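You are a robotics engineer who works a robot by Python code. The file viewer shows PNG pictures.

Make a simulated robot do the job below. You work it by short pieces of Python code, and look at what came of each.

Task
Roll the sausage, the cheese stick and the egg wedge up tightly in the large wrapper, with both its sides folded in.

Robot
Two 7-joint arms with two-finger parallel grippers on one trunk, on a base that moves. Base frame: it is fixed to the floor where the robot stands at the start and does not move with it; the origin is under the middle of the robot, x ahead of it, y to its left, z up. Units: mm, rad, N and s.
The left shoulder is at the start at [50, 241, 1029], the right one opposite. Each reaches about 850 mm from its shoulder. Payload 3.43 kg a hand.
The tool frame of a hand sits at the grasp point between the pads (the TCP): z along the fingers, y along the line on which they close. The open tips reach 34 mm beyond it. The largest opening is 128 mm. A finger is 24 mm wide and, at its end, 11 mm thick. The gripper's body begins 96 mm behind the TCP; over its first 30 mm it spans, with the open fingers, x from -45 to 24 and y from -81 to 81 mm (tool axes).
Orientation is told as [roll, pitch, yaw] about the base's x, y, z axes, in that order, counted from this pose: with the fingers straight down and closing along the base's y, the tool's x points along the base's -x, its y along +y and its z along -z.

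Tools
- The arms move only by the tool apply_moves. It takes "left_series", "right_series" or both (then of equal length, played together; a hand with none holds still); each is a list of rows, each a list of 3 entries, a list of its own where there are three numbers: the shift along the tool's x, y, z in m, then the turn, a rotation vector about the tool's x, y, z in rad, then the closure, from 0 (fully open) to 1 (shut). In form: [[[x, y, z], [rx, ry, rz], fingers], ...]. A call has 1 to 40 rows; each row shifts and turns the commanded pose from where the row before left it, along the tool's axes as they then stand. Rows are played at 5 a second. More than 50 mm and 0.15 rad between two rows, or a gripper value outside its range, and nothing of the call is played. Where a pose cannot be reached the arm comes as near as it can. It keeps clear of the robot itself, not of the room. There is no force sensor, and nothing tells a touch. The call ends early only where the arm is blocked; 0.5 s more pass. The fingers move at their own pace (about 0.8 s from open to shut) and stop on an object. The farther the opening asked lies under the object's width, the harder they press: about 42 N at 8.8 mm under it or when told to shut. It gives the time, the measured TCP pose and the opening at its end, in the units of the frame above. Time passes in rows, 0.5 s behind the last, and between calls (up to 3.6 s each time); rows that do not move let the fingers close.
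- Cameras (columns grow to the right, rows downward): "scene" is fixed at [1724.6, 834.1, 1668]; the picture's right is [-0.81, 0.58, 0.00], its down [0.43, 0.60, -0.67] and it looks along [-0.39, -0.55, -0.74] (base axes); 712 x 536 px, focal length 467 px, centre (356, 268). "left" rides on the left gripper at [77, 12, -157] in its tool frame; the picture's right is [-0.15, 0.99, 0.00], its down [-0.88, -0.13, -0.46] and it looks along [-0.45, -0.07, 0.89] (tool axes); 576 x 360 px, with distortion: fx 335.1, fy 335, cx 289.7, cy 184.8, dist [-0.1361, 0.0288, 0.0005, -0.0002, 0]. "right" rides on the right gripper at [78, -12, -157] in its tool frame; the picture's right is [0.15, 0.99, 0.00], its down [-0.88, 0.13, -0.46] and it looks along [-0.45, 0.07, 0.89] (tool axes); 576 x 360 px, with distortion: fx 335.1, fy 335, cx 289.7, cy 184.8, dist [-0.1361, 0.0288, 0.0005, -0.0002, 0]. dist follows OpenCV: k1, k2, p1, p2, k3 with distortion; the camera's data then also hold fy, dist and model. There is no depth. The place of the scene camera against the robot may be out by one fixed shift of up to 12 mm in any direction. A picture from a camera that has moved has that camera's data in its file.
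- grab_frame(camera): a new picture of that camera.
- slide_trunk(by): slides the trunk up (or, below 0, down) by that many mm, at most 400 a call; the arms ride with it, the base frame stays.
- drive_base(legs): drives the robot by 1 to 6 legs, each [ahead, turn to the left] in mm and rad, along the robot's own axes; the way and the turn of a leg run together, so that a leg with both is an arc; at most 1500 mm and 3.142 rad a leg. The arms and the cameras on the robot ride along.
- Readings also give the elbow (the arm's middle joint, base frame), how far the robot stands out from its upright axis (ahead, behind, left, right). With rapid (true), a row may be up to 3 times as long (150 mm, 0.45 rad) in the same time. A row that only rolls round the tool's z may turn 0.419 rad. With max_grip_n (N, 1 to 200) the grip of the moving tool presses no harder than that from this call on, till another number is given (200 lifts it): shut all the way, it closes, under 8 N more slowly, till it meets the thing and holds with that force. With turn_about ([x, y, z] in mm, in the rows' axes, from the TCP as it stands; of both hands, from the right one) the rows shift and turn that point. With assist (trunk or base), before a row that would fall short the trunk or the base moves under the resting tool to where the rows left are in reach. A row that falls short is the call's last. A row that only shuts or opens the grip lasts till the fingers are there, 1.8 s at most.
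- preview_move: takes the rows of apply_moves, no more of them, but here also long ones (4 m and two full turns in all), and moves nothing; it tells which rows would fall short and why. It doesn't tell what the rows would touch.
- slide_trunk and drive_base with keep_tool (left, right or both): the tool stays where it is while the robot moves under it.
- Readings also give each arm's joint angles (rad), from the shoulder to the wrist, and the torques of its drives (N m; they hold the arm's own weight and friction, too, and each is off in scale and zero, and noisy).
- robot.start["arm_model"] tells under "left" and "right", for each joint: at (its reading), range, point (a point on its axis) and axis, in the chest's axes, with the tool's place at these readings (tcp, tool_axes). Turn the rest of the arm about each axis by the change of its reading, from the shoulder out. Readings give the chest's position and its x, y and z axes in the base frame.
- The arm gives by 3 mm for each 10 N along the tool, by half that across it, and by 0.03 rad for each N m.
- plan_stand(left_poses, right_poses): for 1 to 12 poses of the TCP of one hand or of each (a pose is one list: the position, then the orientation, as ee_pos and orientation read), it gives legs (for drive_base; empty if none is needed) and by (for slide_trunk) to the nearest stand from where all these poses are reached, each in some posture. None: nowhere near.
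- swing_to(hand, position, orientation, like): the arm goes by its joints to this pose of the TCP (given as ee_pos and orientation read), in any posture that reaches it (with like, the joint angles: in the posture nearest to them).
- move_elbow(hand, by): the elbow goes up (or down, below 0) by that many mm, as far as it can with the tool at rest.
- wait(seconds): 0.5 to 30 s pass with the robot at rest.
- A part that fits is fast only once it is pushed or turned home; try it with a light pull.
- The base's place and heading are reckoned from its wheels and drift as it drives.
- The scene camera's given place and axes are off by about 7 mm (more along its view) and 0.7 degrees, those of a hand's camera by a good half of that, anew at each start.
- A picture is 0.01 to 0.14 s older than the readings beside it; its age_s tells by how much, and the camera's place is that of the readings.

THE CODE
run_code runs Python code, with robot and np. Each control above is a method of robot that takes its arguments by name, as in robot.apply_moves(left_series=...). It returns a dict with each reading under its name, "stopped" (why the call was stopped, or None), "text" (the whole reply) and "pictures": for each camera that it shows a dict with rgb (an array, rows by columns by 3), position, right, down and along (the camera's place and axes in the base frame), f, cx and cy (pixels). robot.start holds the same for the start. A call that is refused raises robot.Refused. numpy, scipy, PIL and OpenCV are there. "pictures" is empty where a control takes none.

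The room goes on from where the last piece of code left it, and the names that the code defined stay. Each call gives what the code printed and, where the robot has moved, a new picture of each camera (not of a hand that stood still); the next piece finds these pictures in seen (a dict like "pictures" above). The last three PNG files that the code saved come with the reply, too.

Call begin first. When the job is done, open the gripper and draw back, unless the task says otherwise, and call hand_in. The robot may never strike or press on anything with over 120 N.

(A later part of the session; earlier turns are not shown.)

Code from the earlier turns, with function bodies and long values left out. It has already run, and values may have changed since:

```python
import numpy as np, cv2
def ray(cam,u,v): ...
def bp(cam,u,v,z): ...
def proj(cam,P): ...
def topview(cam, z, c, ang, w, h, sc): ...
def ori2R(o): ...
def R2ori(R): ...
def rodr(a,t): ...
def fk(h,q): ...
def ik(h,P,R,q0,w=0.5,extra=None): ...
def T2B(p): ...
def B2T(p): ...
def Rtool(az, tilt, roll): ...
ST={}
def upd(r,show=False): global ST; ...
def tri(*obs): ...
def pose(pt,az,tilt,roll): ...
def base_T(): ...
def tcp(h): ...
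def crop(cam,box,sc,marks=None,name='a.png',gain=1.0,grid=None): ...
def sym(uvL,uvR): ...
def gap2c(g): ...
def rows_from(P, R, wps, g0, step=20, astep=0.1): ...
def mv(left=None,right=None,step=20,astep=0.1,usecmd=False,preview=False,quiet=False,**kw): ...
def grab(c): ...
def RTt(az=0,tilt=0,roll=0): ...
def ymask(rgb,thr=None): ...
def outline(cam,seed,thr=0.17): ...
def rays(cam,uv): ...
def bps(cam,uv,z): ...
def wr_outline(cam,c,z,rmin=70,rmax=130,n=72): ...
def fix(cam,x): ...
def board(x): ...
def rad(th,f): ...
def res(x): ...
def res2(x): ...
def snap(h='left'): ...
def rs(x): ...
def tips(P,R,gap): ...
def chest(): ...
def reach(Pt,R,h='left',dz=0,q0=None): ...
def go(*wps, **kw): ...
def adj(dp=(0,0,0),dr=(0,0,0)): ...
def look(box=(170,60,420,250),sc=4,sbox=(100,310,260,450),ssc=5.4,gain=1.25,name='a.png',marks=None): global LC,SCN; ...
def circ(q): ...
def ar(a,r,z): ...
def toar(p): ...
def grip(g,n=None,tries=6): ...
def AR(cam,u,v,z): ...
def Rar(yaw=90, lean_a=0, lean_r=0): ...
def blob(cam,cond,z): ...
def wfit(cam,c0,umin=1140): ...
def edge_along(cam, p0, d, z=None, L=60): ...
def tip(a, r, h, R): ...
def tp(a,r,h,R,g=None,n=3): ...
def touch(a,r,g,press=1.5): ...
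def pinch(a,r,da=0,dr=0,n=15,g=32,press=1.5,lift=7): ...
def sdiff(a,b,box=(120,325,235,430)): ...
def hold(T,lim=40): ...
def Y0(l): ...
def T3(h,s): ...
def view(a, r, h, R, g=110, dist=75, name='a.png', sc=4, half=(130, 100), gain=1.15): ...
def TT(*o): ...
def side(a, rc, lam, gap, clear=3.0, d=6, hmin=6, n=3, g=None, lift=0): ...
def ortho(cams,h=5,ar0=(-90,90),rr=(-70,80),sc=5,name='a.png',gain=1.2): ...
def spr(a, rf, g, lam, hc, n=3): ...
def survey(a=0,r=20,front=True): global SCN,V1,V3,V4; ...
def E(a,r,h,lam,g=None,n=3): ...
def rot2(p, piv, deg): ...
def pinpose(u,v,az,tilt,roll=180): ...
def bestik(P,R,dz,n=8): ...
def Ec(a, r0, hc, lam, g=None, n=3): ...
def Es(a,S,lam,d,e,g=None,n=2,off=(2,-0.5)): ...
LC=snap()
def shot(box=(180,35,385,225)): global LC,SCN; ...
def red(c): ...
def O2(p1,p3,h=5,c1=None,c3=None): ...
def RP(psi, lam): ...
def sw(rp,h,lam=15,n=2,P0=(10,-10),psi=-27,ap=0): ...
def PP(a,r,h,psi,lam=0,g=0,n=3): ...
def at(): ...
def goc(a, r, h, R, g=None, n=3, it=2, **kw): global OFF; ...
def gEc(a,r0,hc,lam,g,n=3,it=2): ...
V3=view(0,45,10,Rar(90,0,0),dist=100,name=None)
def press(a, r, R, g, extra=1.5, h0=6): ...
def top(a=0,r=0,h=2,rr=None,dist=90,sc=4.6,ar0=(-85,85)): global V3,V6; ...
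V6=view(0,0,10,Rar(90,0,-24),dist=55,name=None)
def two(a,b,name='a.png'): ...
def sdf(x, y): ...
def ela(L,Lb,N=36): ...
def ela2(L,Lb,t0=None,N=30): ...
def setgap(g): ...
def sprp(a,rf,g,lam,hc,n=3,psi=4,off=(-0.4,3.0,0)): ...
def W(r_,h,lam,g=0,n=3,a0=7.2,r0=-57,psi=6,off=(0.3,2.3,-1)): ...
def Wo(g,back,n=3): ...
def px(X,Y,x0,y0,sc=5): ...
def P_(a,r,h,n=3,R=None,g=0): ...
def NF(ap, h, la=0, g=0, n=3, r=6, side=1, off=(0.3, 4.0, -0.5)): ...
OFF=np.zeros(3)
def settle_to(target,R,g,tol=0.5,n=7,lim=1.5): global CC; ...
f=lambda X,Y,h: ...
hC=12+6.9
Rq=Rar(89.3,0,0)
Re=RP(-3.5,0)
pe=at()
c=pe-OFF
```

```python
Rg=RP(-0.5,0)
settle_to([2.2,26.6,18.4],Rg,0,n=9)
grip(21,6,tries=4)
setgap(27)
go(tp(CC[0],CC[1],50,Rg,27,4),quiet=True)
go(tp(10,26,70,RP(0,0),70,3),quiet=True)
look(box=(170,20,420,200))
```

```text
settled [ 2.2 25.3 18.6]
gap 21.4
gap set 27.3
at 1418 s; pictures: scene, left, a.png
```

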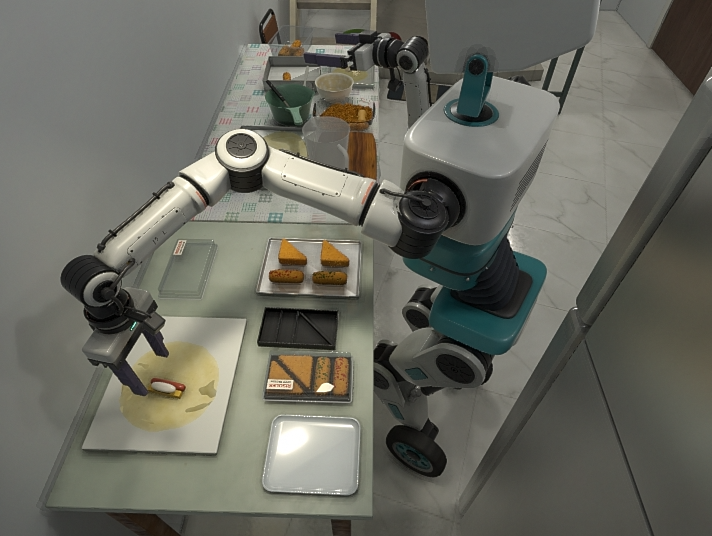

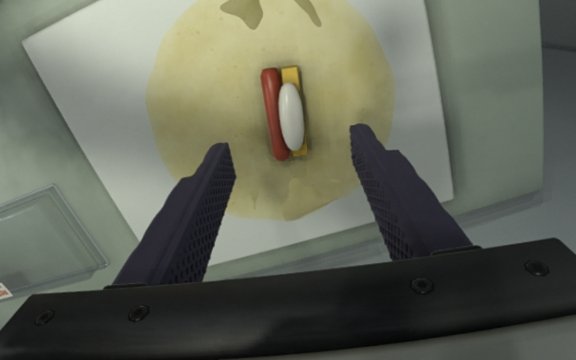

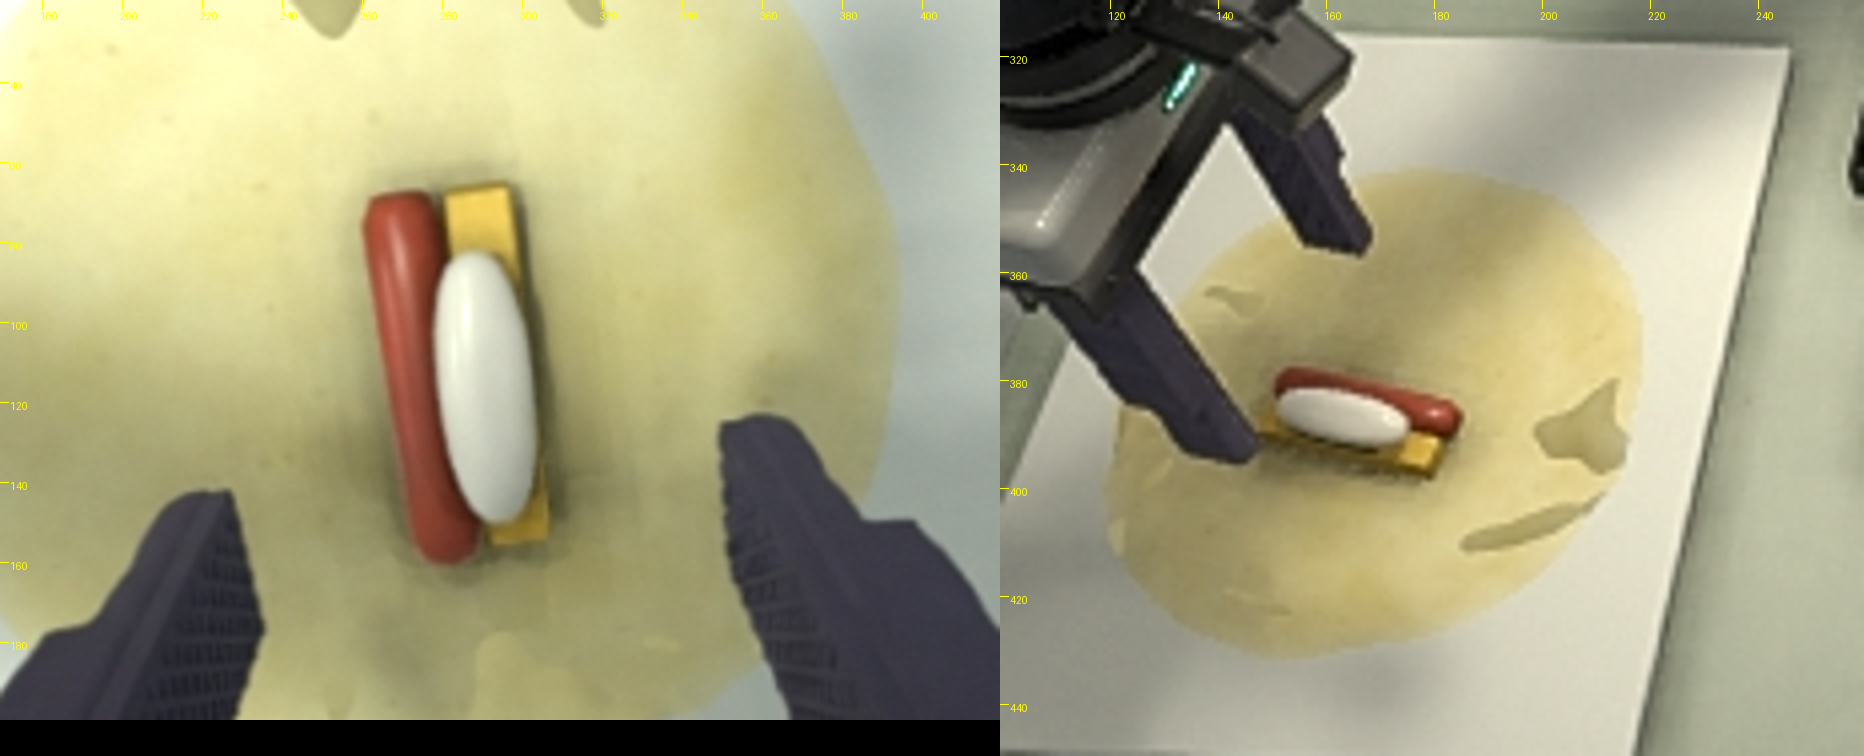

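```python
go(tp(-60,2,60,Y0(0),30,4),quiet=True)
go(tp(-98,2,40,Y0(0),23,3),quiet=True)
setgap(23)
goc(-98,2,22,Y0(0),23,n=4,it=1)
LC=snap()
ortho([LC],h=1,rr=(-50,60),ar0=(-125,-45),sc=6,name='b.png')
look(box=(190,60,400,230))
```

```text
gap set 23.5
at [-96.7   0.8  23.5] off [-1.   0.6  0.3] gap 23.5
at 1422 s; pictures: scene, left, b.png, a.png
```

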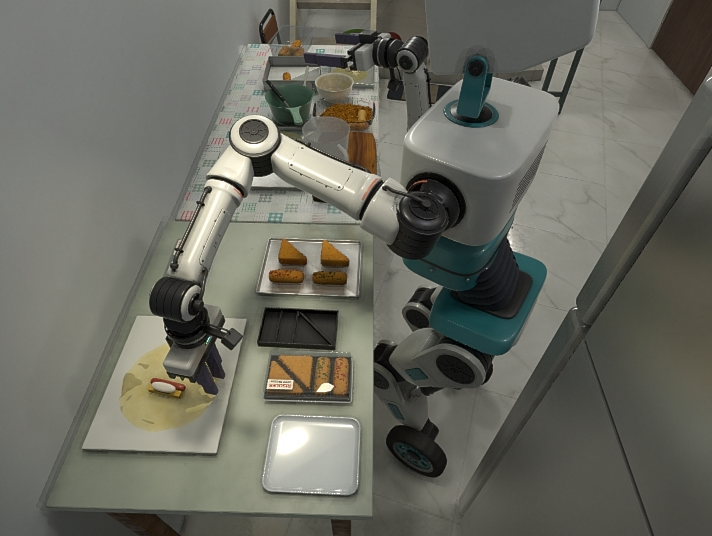

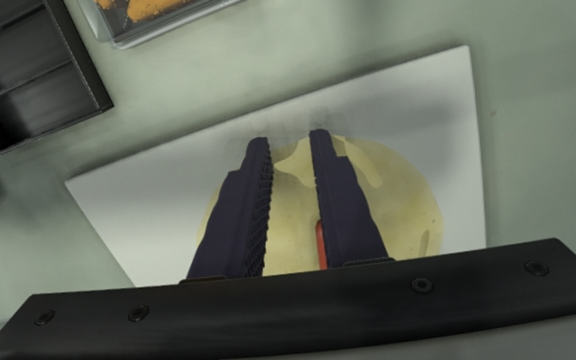

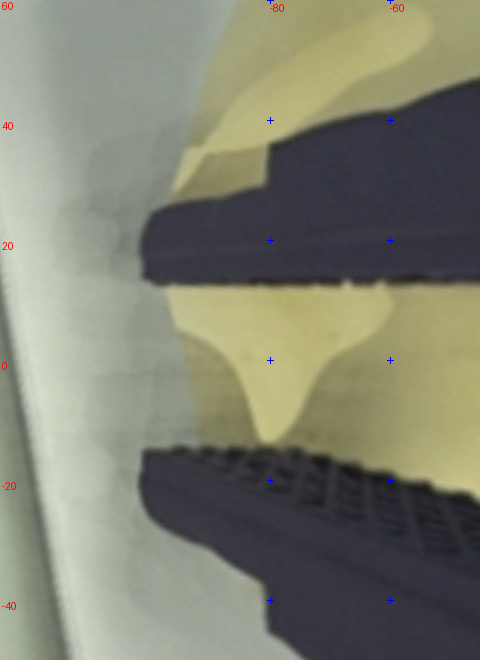

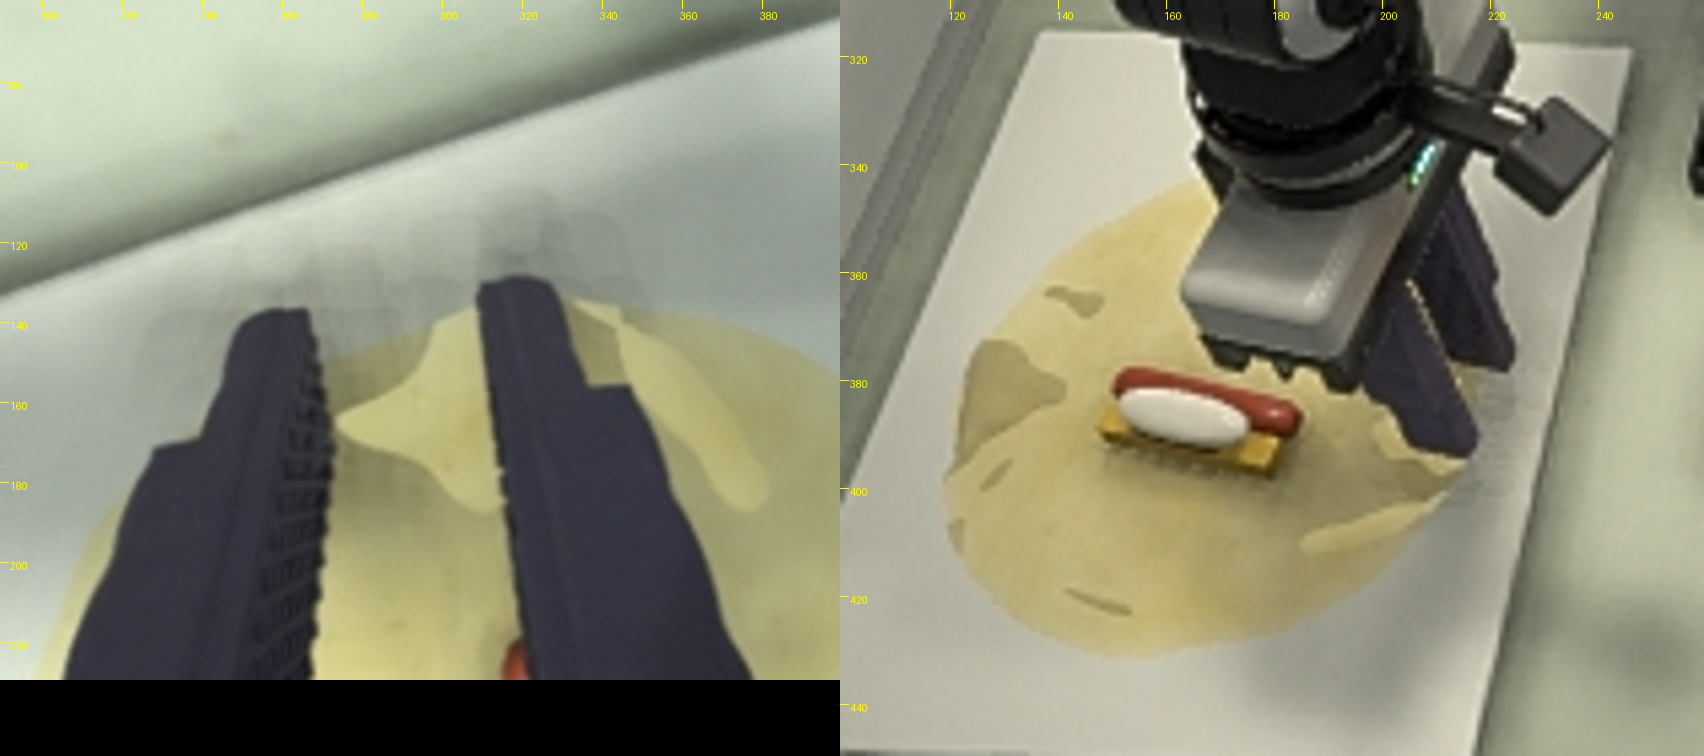

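```python
cP=press(-97.3,3,Y0(0),23,extra=1.3);oN=OFF.copy()
go(tp(*cP,Y0(0),12,3),tp(*cP,Y0(0),0,3),tp(*cP,Y0(0),0,3),quiet=True,max_grip_n=15);print(at(),ST['left_finger_gap'])
go(tp(cP[0]+1.5,cP[1],cP[2]+9,Y0(0),0,3),quiet=True);print(at(),ST['left_finger_gap'])
look(box=(190,60,400,230))
```

```text
at [-97.7   2.8   6.4] off [-1.4  0.4  0.7] gap 23.5
pressed [-97.7   4.    1.2] cmd -1.0 free offset 0.7
[-97.6   3.9   1.2] 0.4
[-95.2   3.8   9.2] 0.3
at 1430 s; pictures: scene, left, a.png
```

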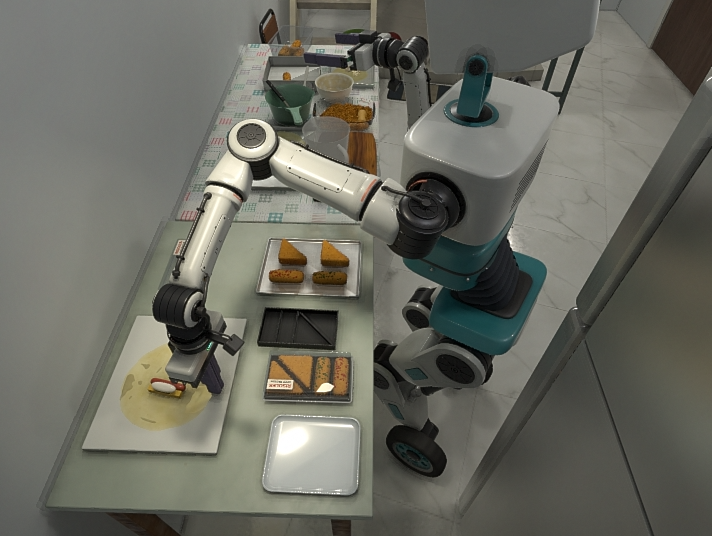

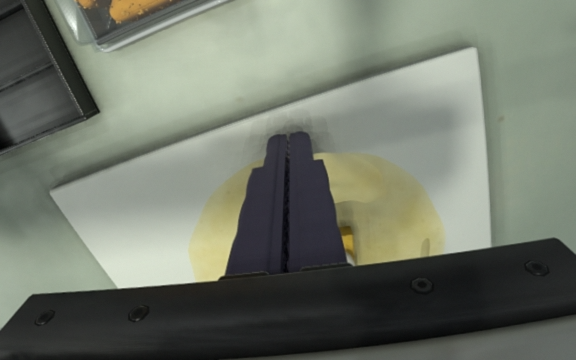

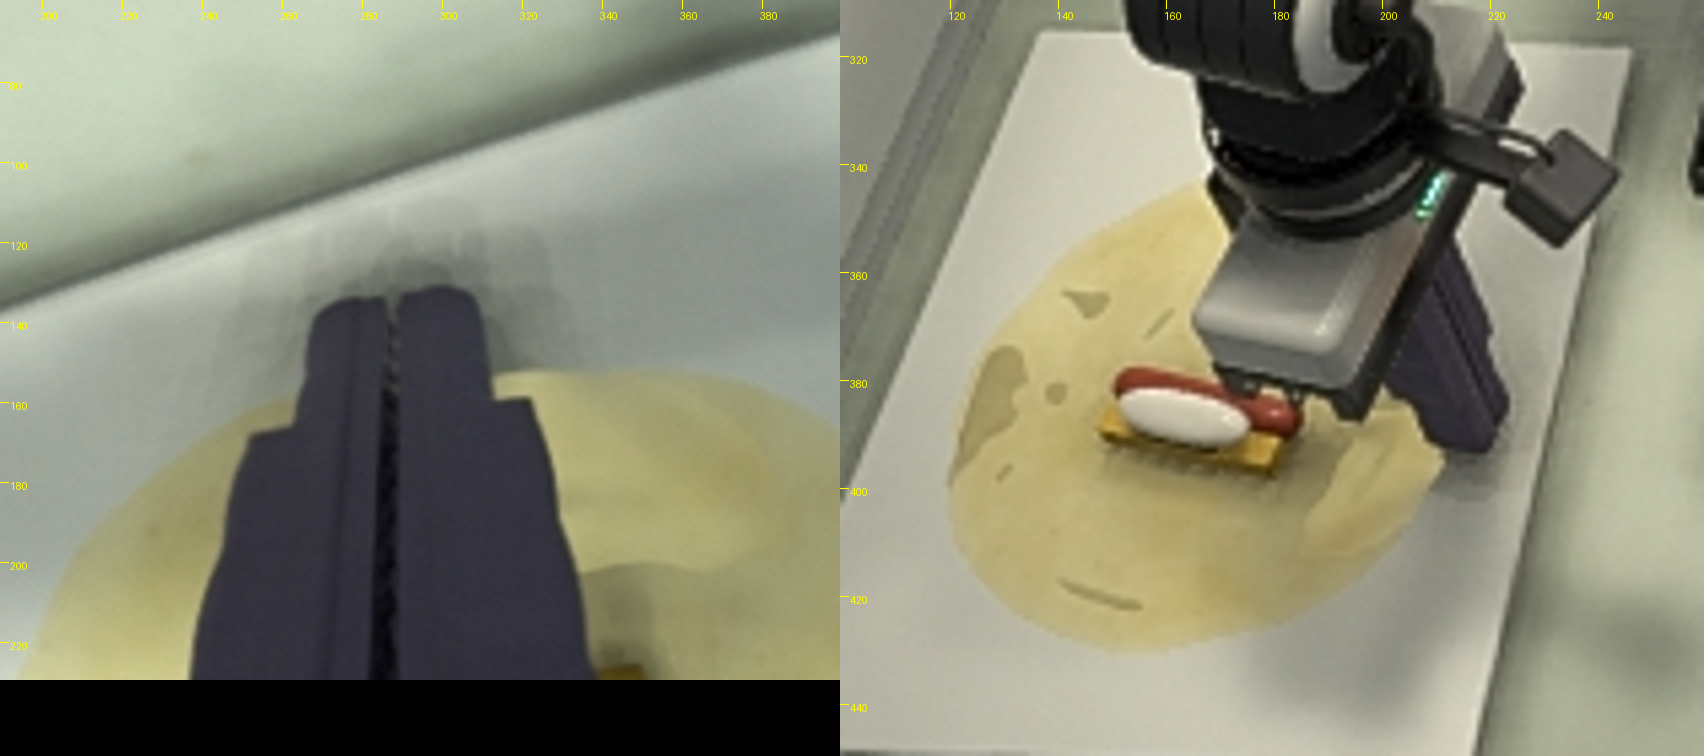

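```python
def NF(ap,h,la=0,g=0,n=3,r=3.5,side=1,off=(-1,0.7,0)):
    s,c=np.sin(np.radians(la)),np.cos(np.radians(la))
    return tp(ap-side*8*c-off[0],r-off[1],h-side*8*s-off[2],Rar(0,la,0),g,n)
go(NF(-82,20),quiet=True);print(at(),ST['left_finger_gap'])
look(box=(190,60,400,230))
```

```text
[-89.3   3.2  21.2] 0.3
at 1431 s; pictures: scene, left, a.png
```

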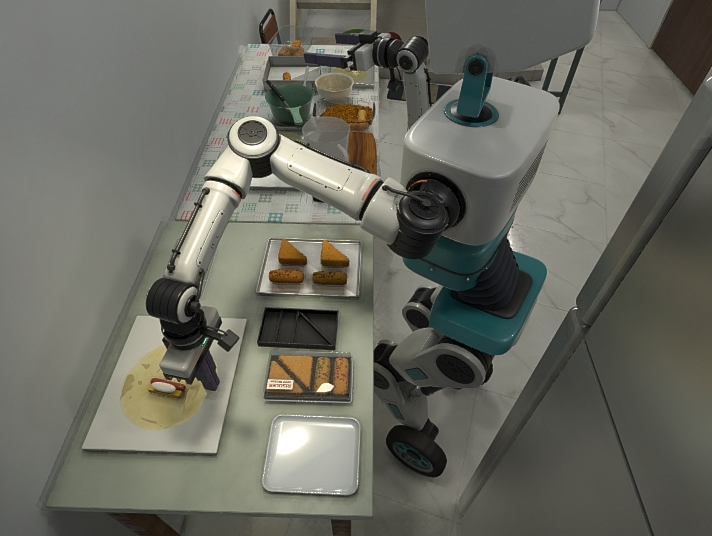

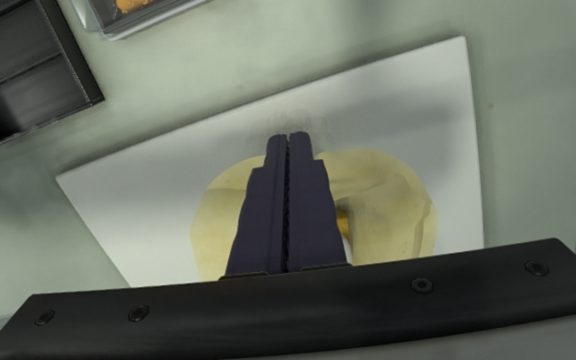

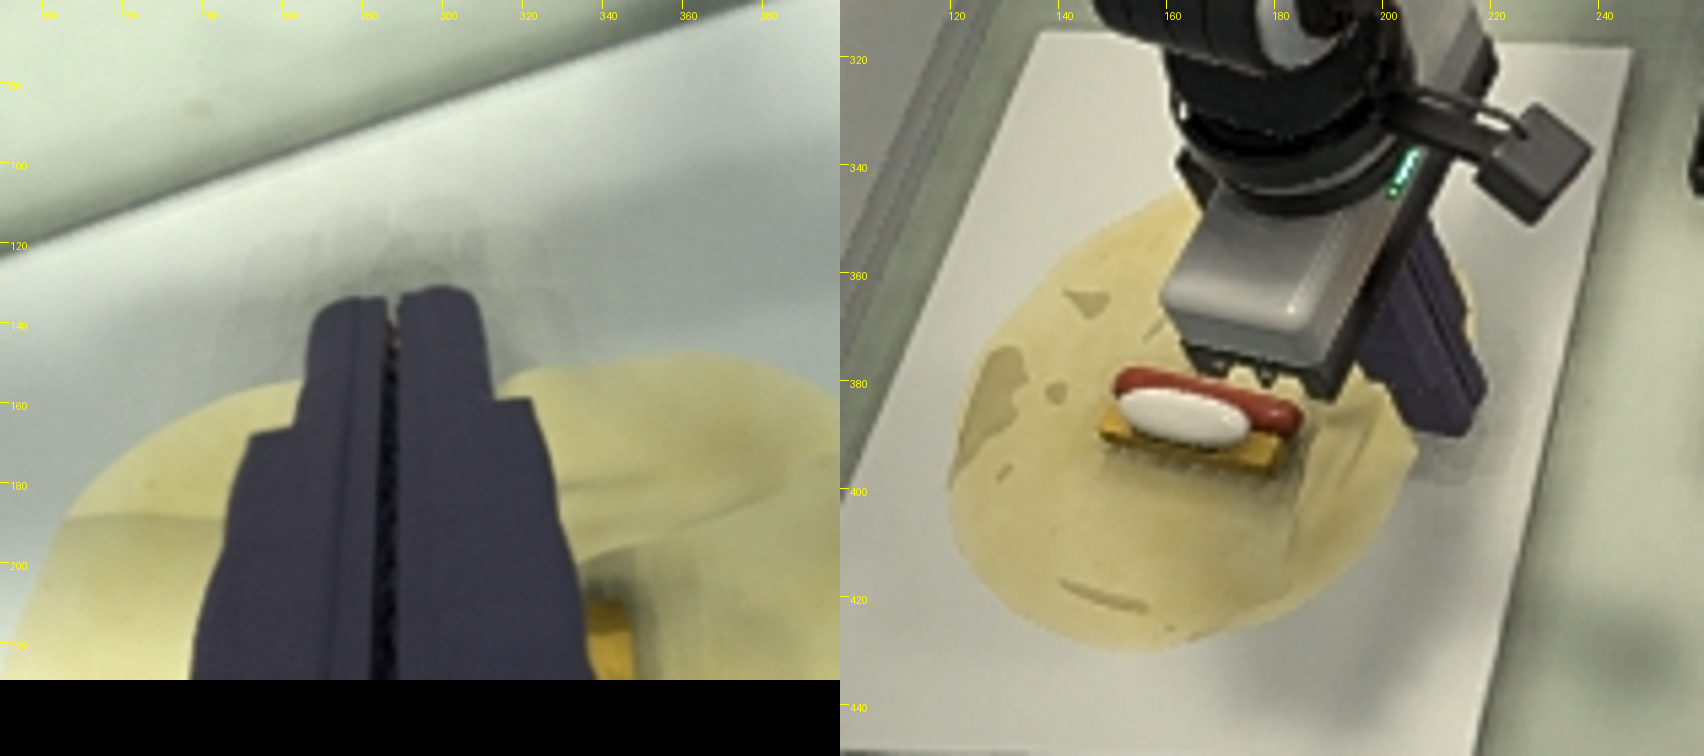

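```python
go(NF(-72,32),NF(-58,42),NF(-42,47),NF(-27,46,-4),quiet=True);print(at(),ST['left_finger_gap'])
look(box=(150,60,450,280),sc=3.3)
```

```text
[-35.9   2.9  47.3] 0.3
at 1434 s; pictures: scene, left, a.png
```

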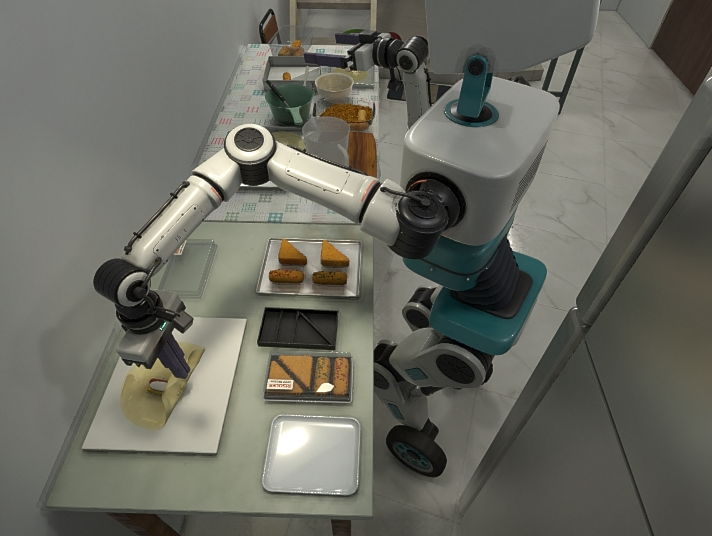

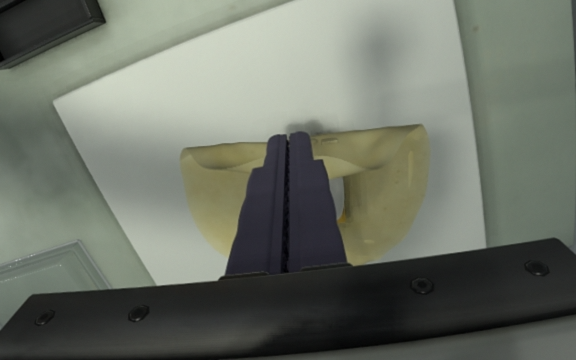

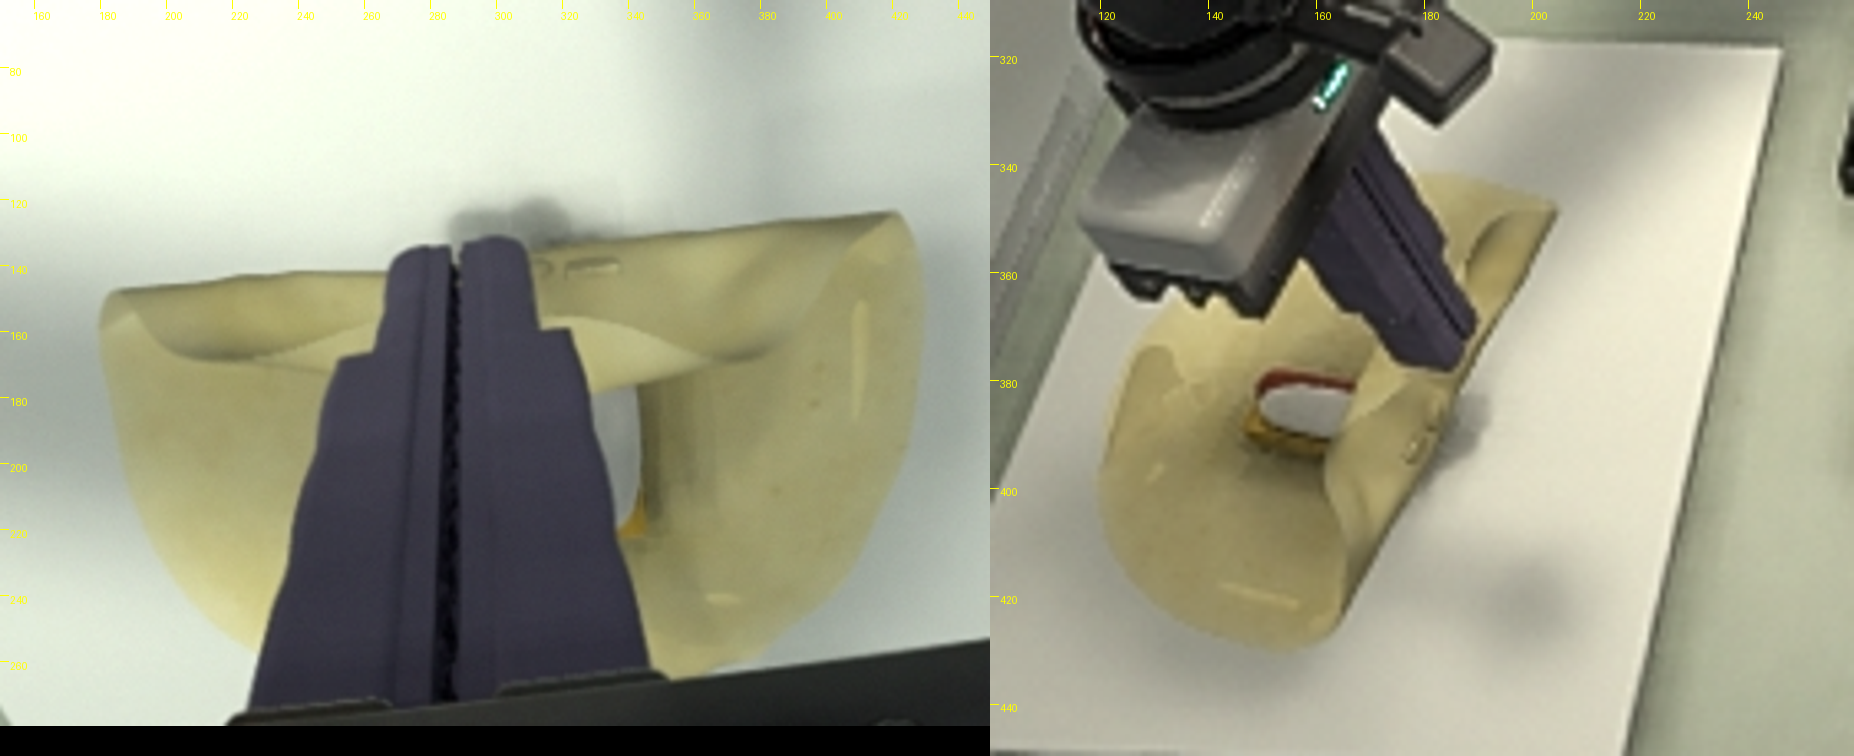

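```python
go(NF(-22,45,-11),NF(-18,44,-18),quiet=True);print(at(),ST['left_finger_gap'])
look(box=(150,60,450,280),sc=3.3)
```

```text
[-26.2   3.6  47.7] 0.3
at 1436 s; pictures: scene, left, a.png
```

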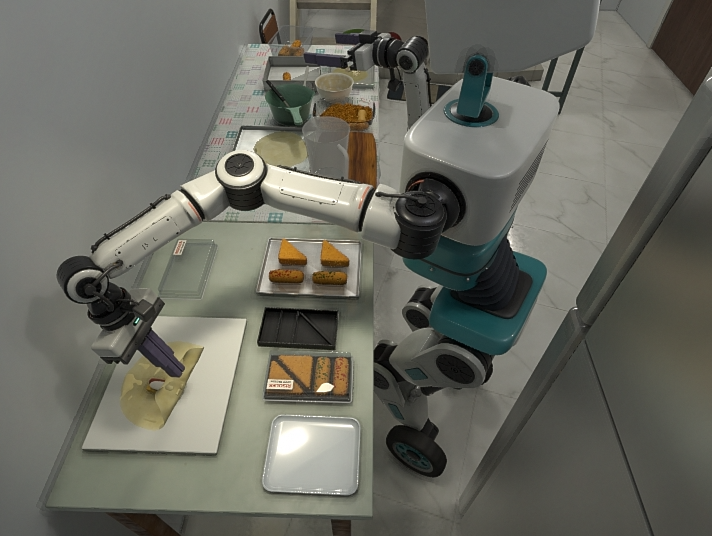

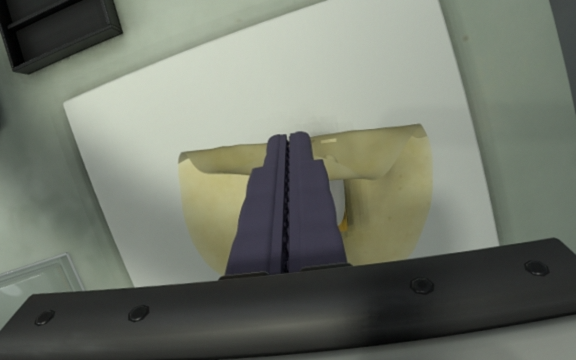

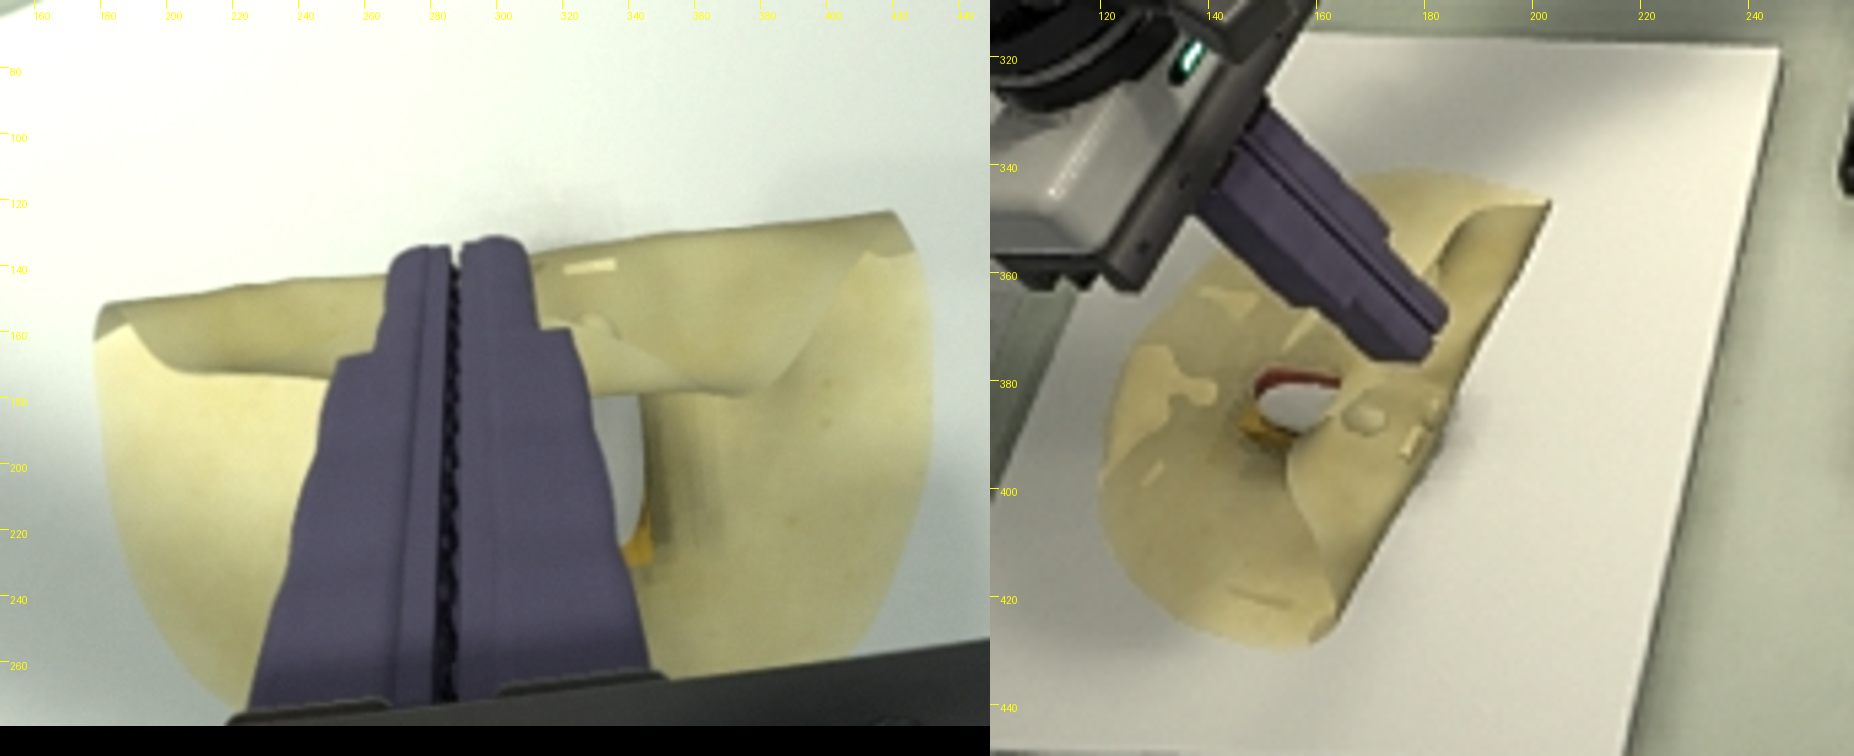

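```python
go(NF(-17,43,-18,g=8),NF(-17,43,-18,g=18),NF(-17,44,-18,g=18,n=2),quiet=True,max_grip_n=200);print(at(),ST['left_finger_gap'])
look(box=(150,60,450,280),sc=3.3,name='b.png')
go(NF(-12,60,-12,g=22),NF(10,80,0,g=80,r=15),quiet=True)
upd(robot.wait(seconds=1.0))
look(box=(150,20,450,240),sc=3.3)
```

```text
[-24.9   4.3  46.4] 18.3
at 1441 s; pictures: scene, left, b.png, a.png
```

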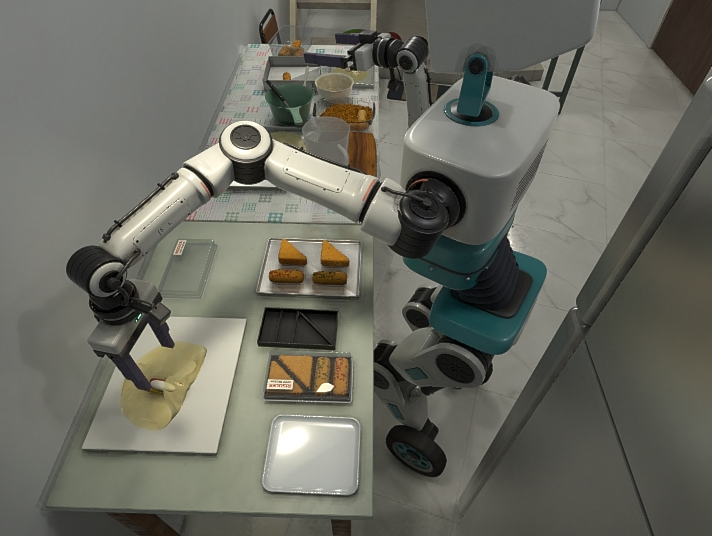

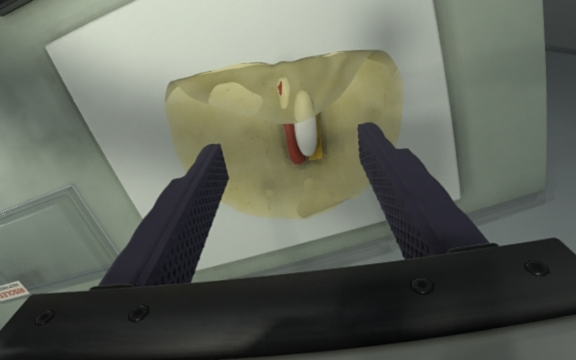

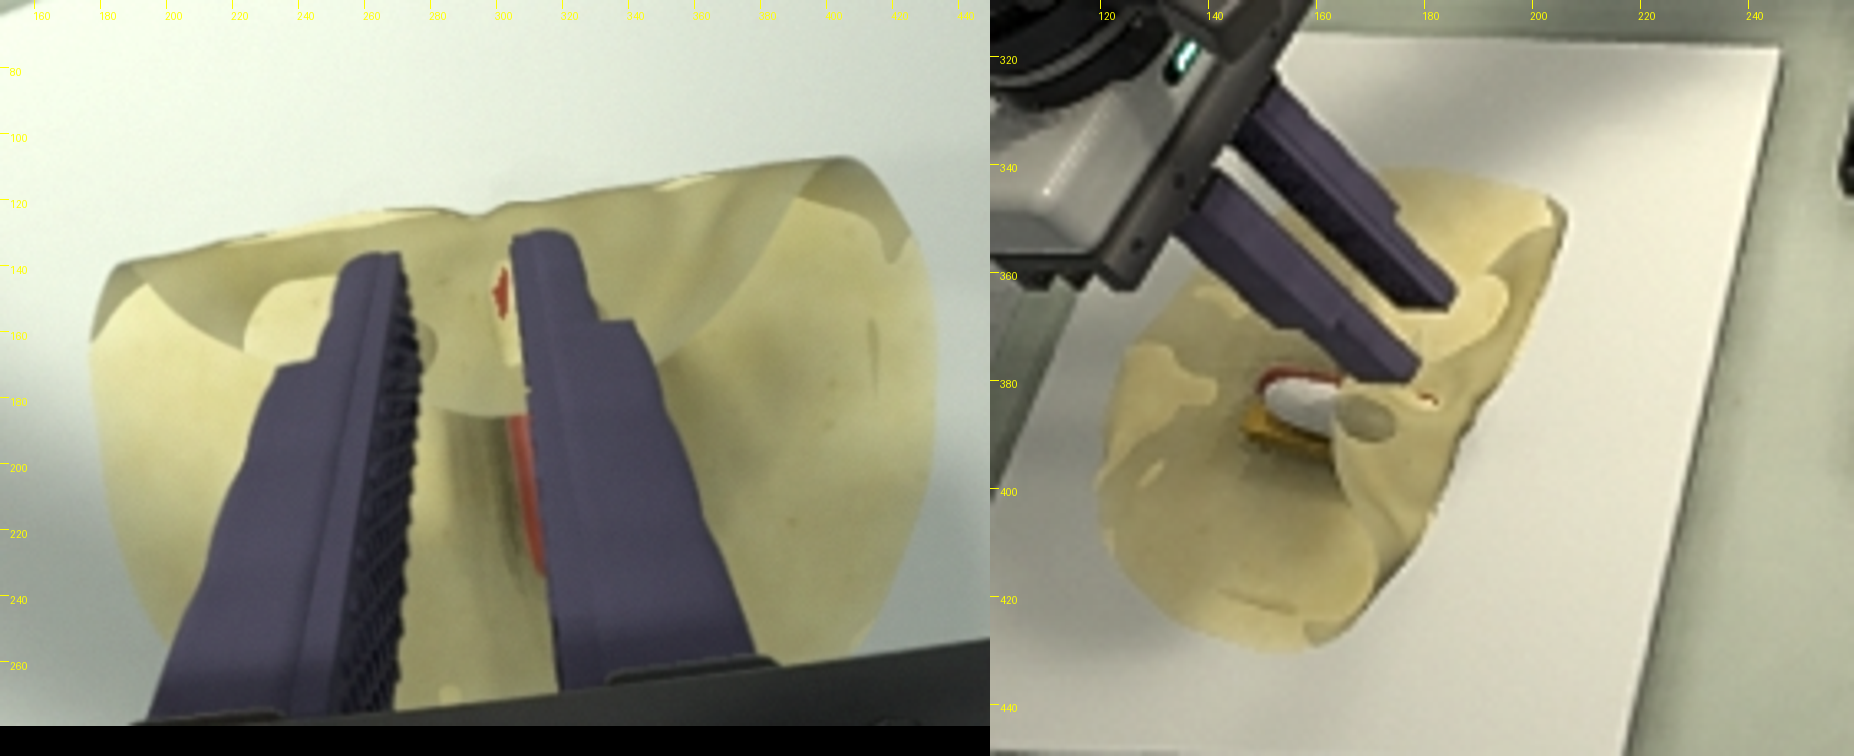

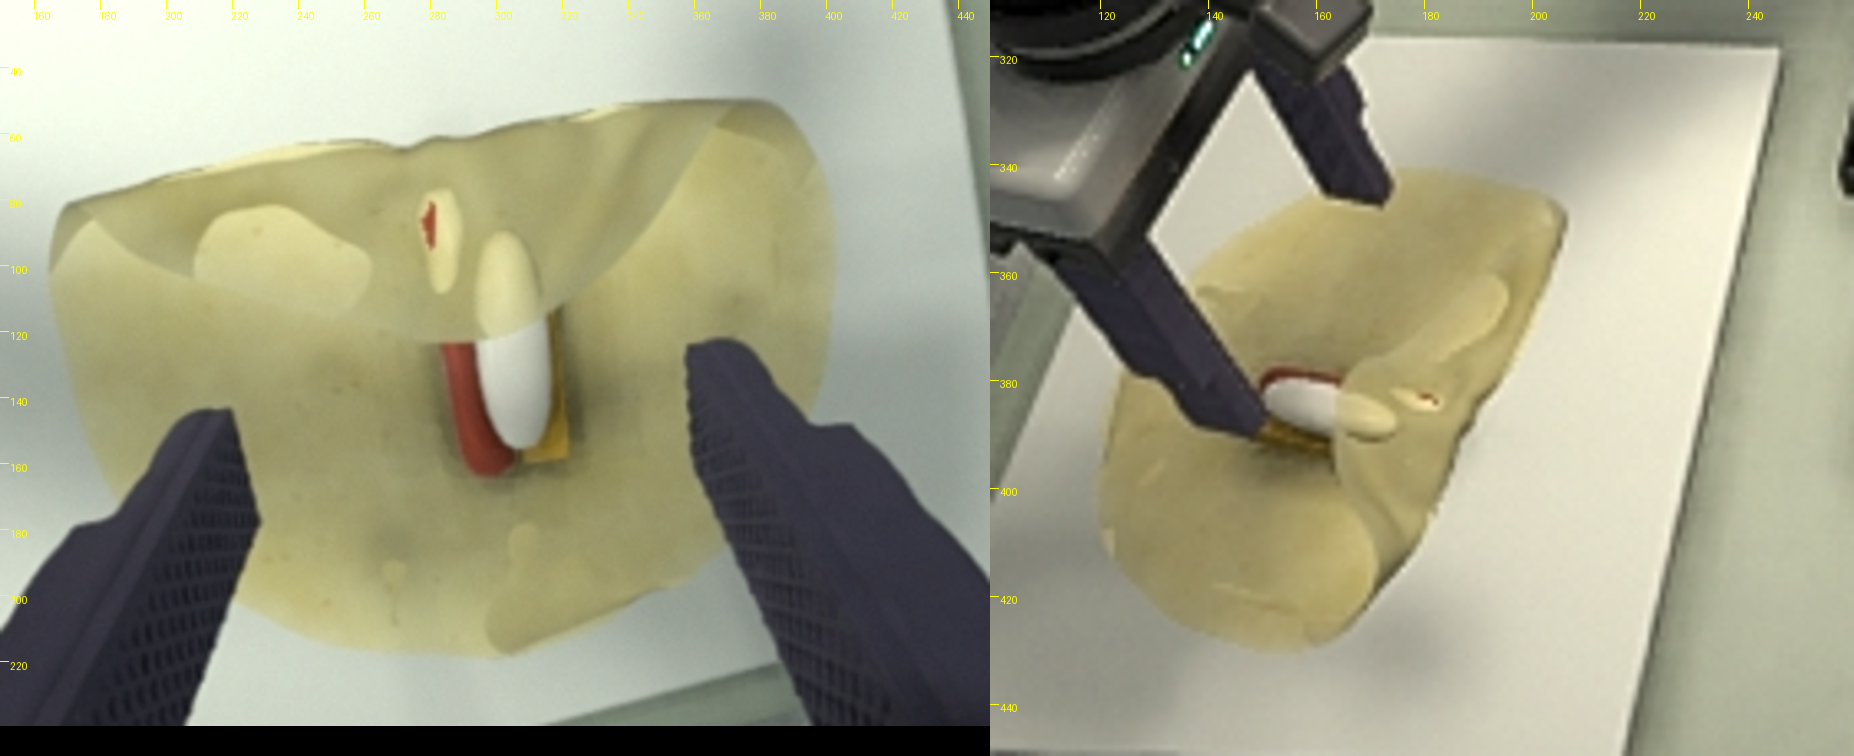

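```python
go(tp(0,10,95,RP(0,0),90,3),quiet=True)
go(tp(0,10,95,Rar(90,0,0),110,4),quiet=True,astep=0.14)
top(20,10,h=1,rr=(-110,120),sc=4.2,ar0=(-75,125),dist=110)
ortho([V3,V6],h=18,rr=(-20,60),ar0=(-60,60),sc=7,name='b.png')
```

```text
at 1448 s; pictures: scene, left, a.png, b.png
```

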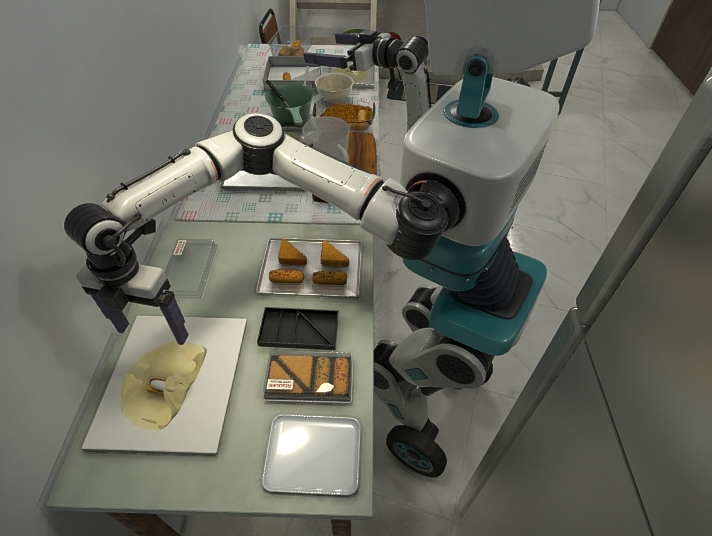

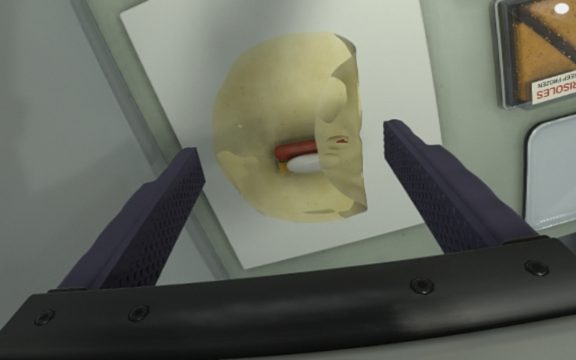

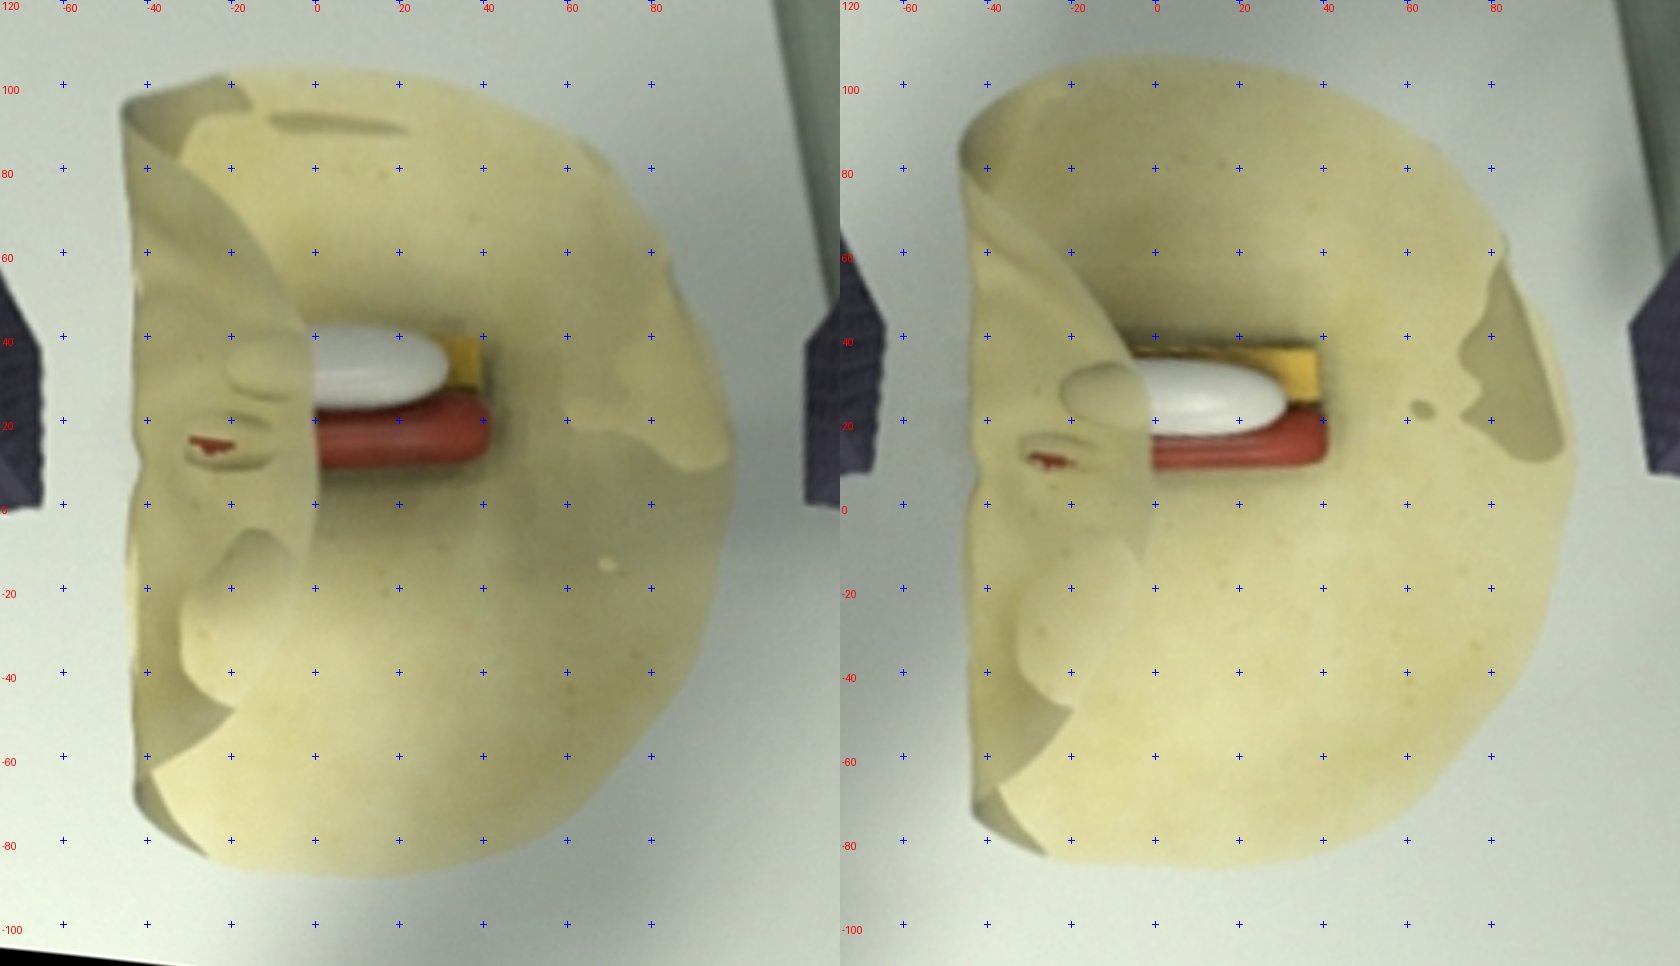

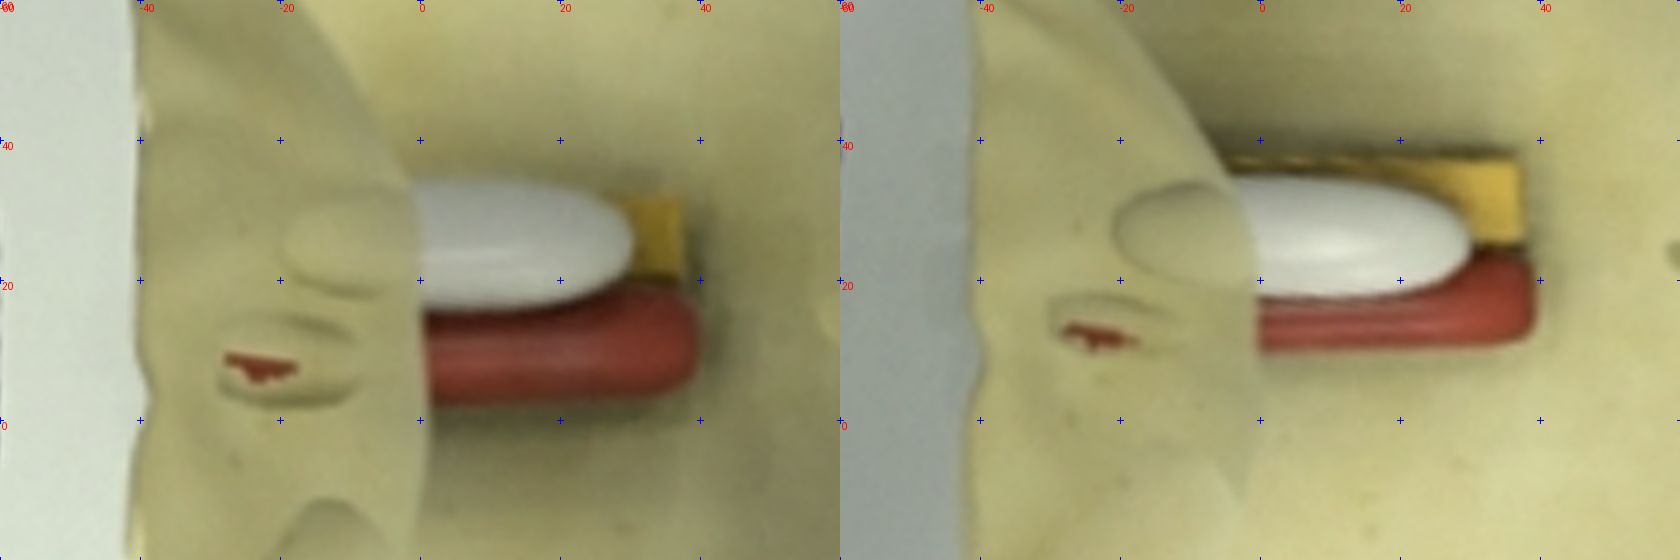

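```python
Rf=Rar(2,7,0)
go(tp(40,8,95,Rar(90,0,0),40,3),quiet=True)
go(tp(40,8,95,Rf,23,3),quiet=True,astep=0.14)
setgap(23)
mv(left=[(T2B(tip(103,8,0,Rf)),Rf,gap2c(23),3)],usecmd=True,preview=True)
goc(102,8,22,Rf,23,n=5,it=1)
LC=snap()
ortho([LC],h=1,rr=(-50,60),ar0=(45,125),sc=6,name='b.png')
look(box=(190,60,400,230),sbox=(60,310,220,450))
```

```text
gap set 23.1
3 every row is in reach
at [102.7   5.7  21.4] off [-0.7 -1.9  0.1] gap 23.1
at 1455 s; pictures: scene, left, b.png, a.png
```

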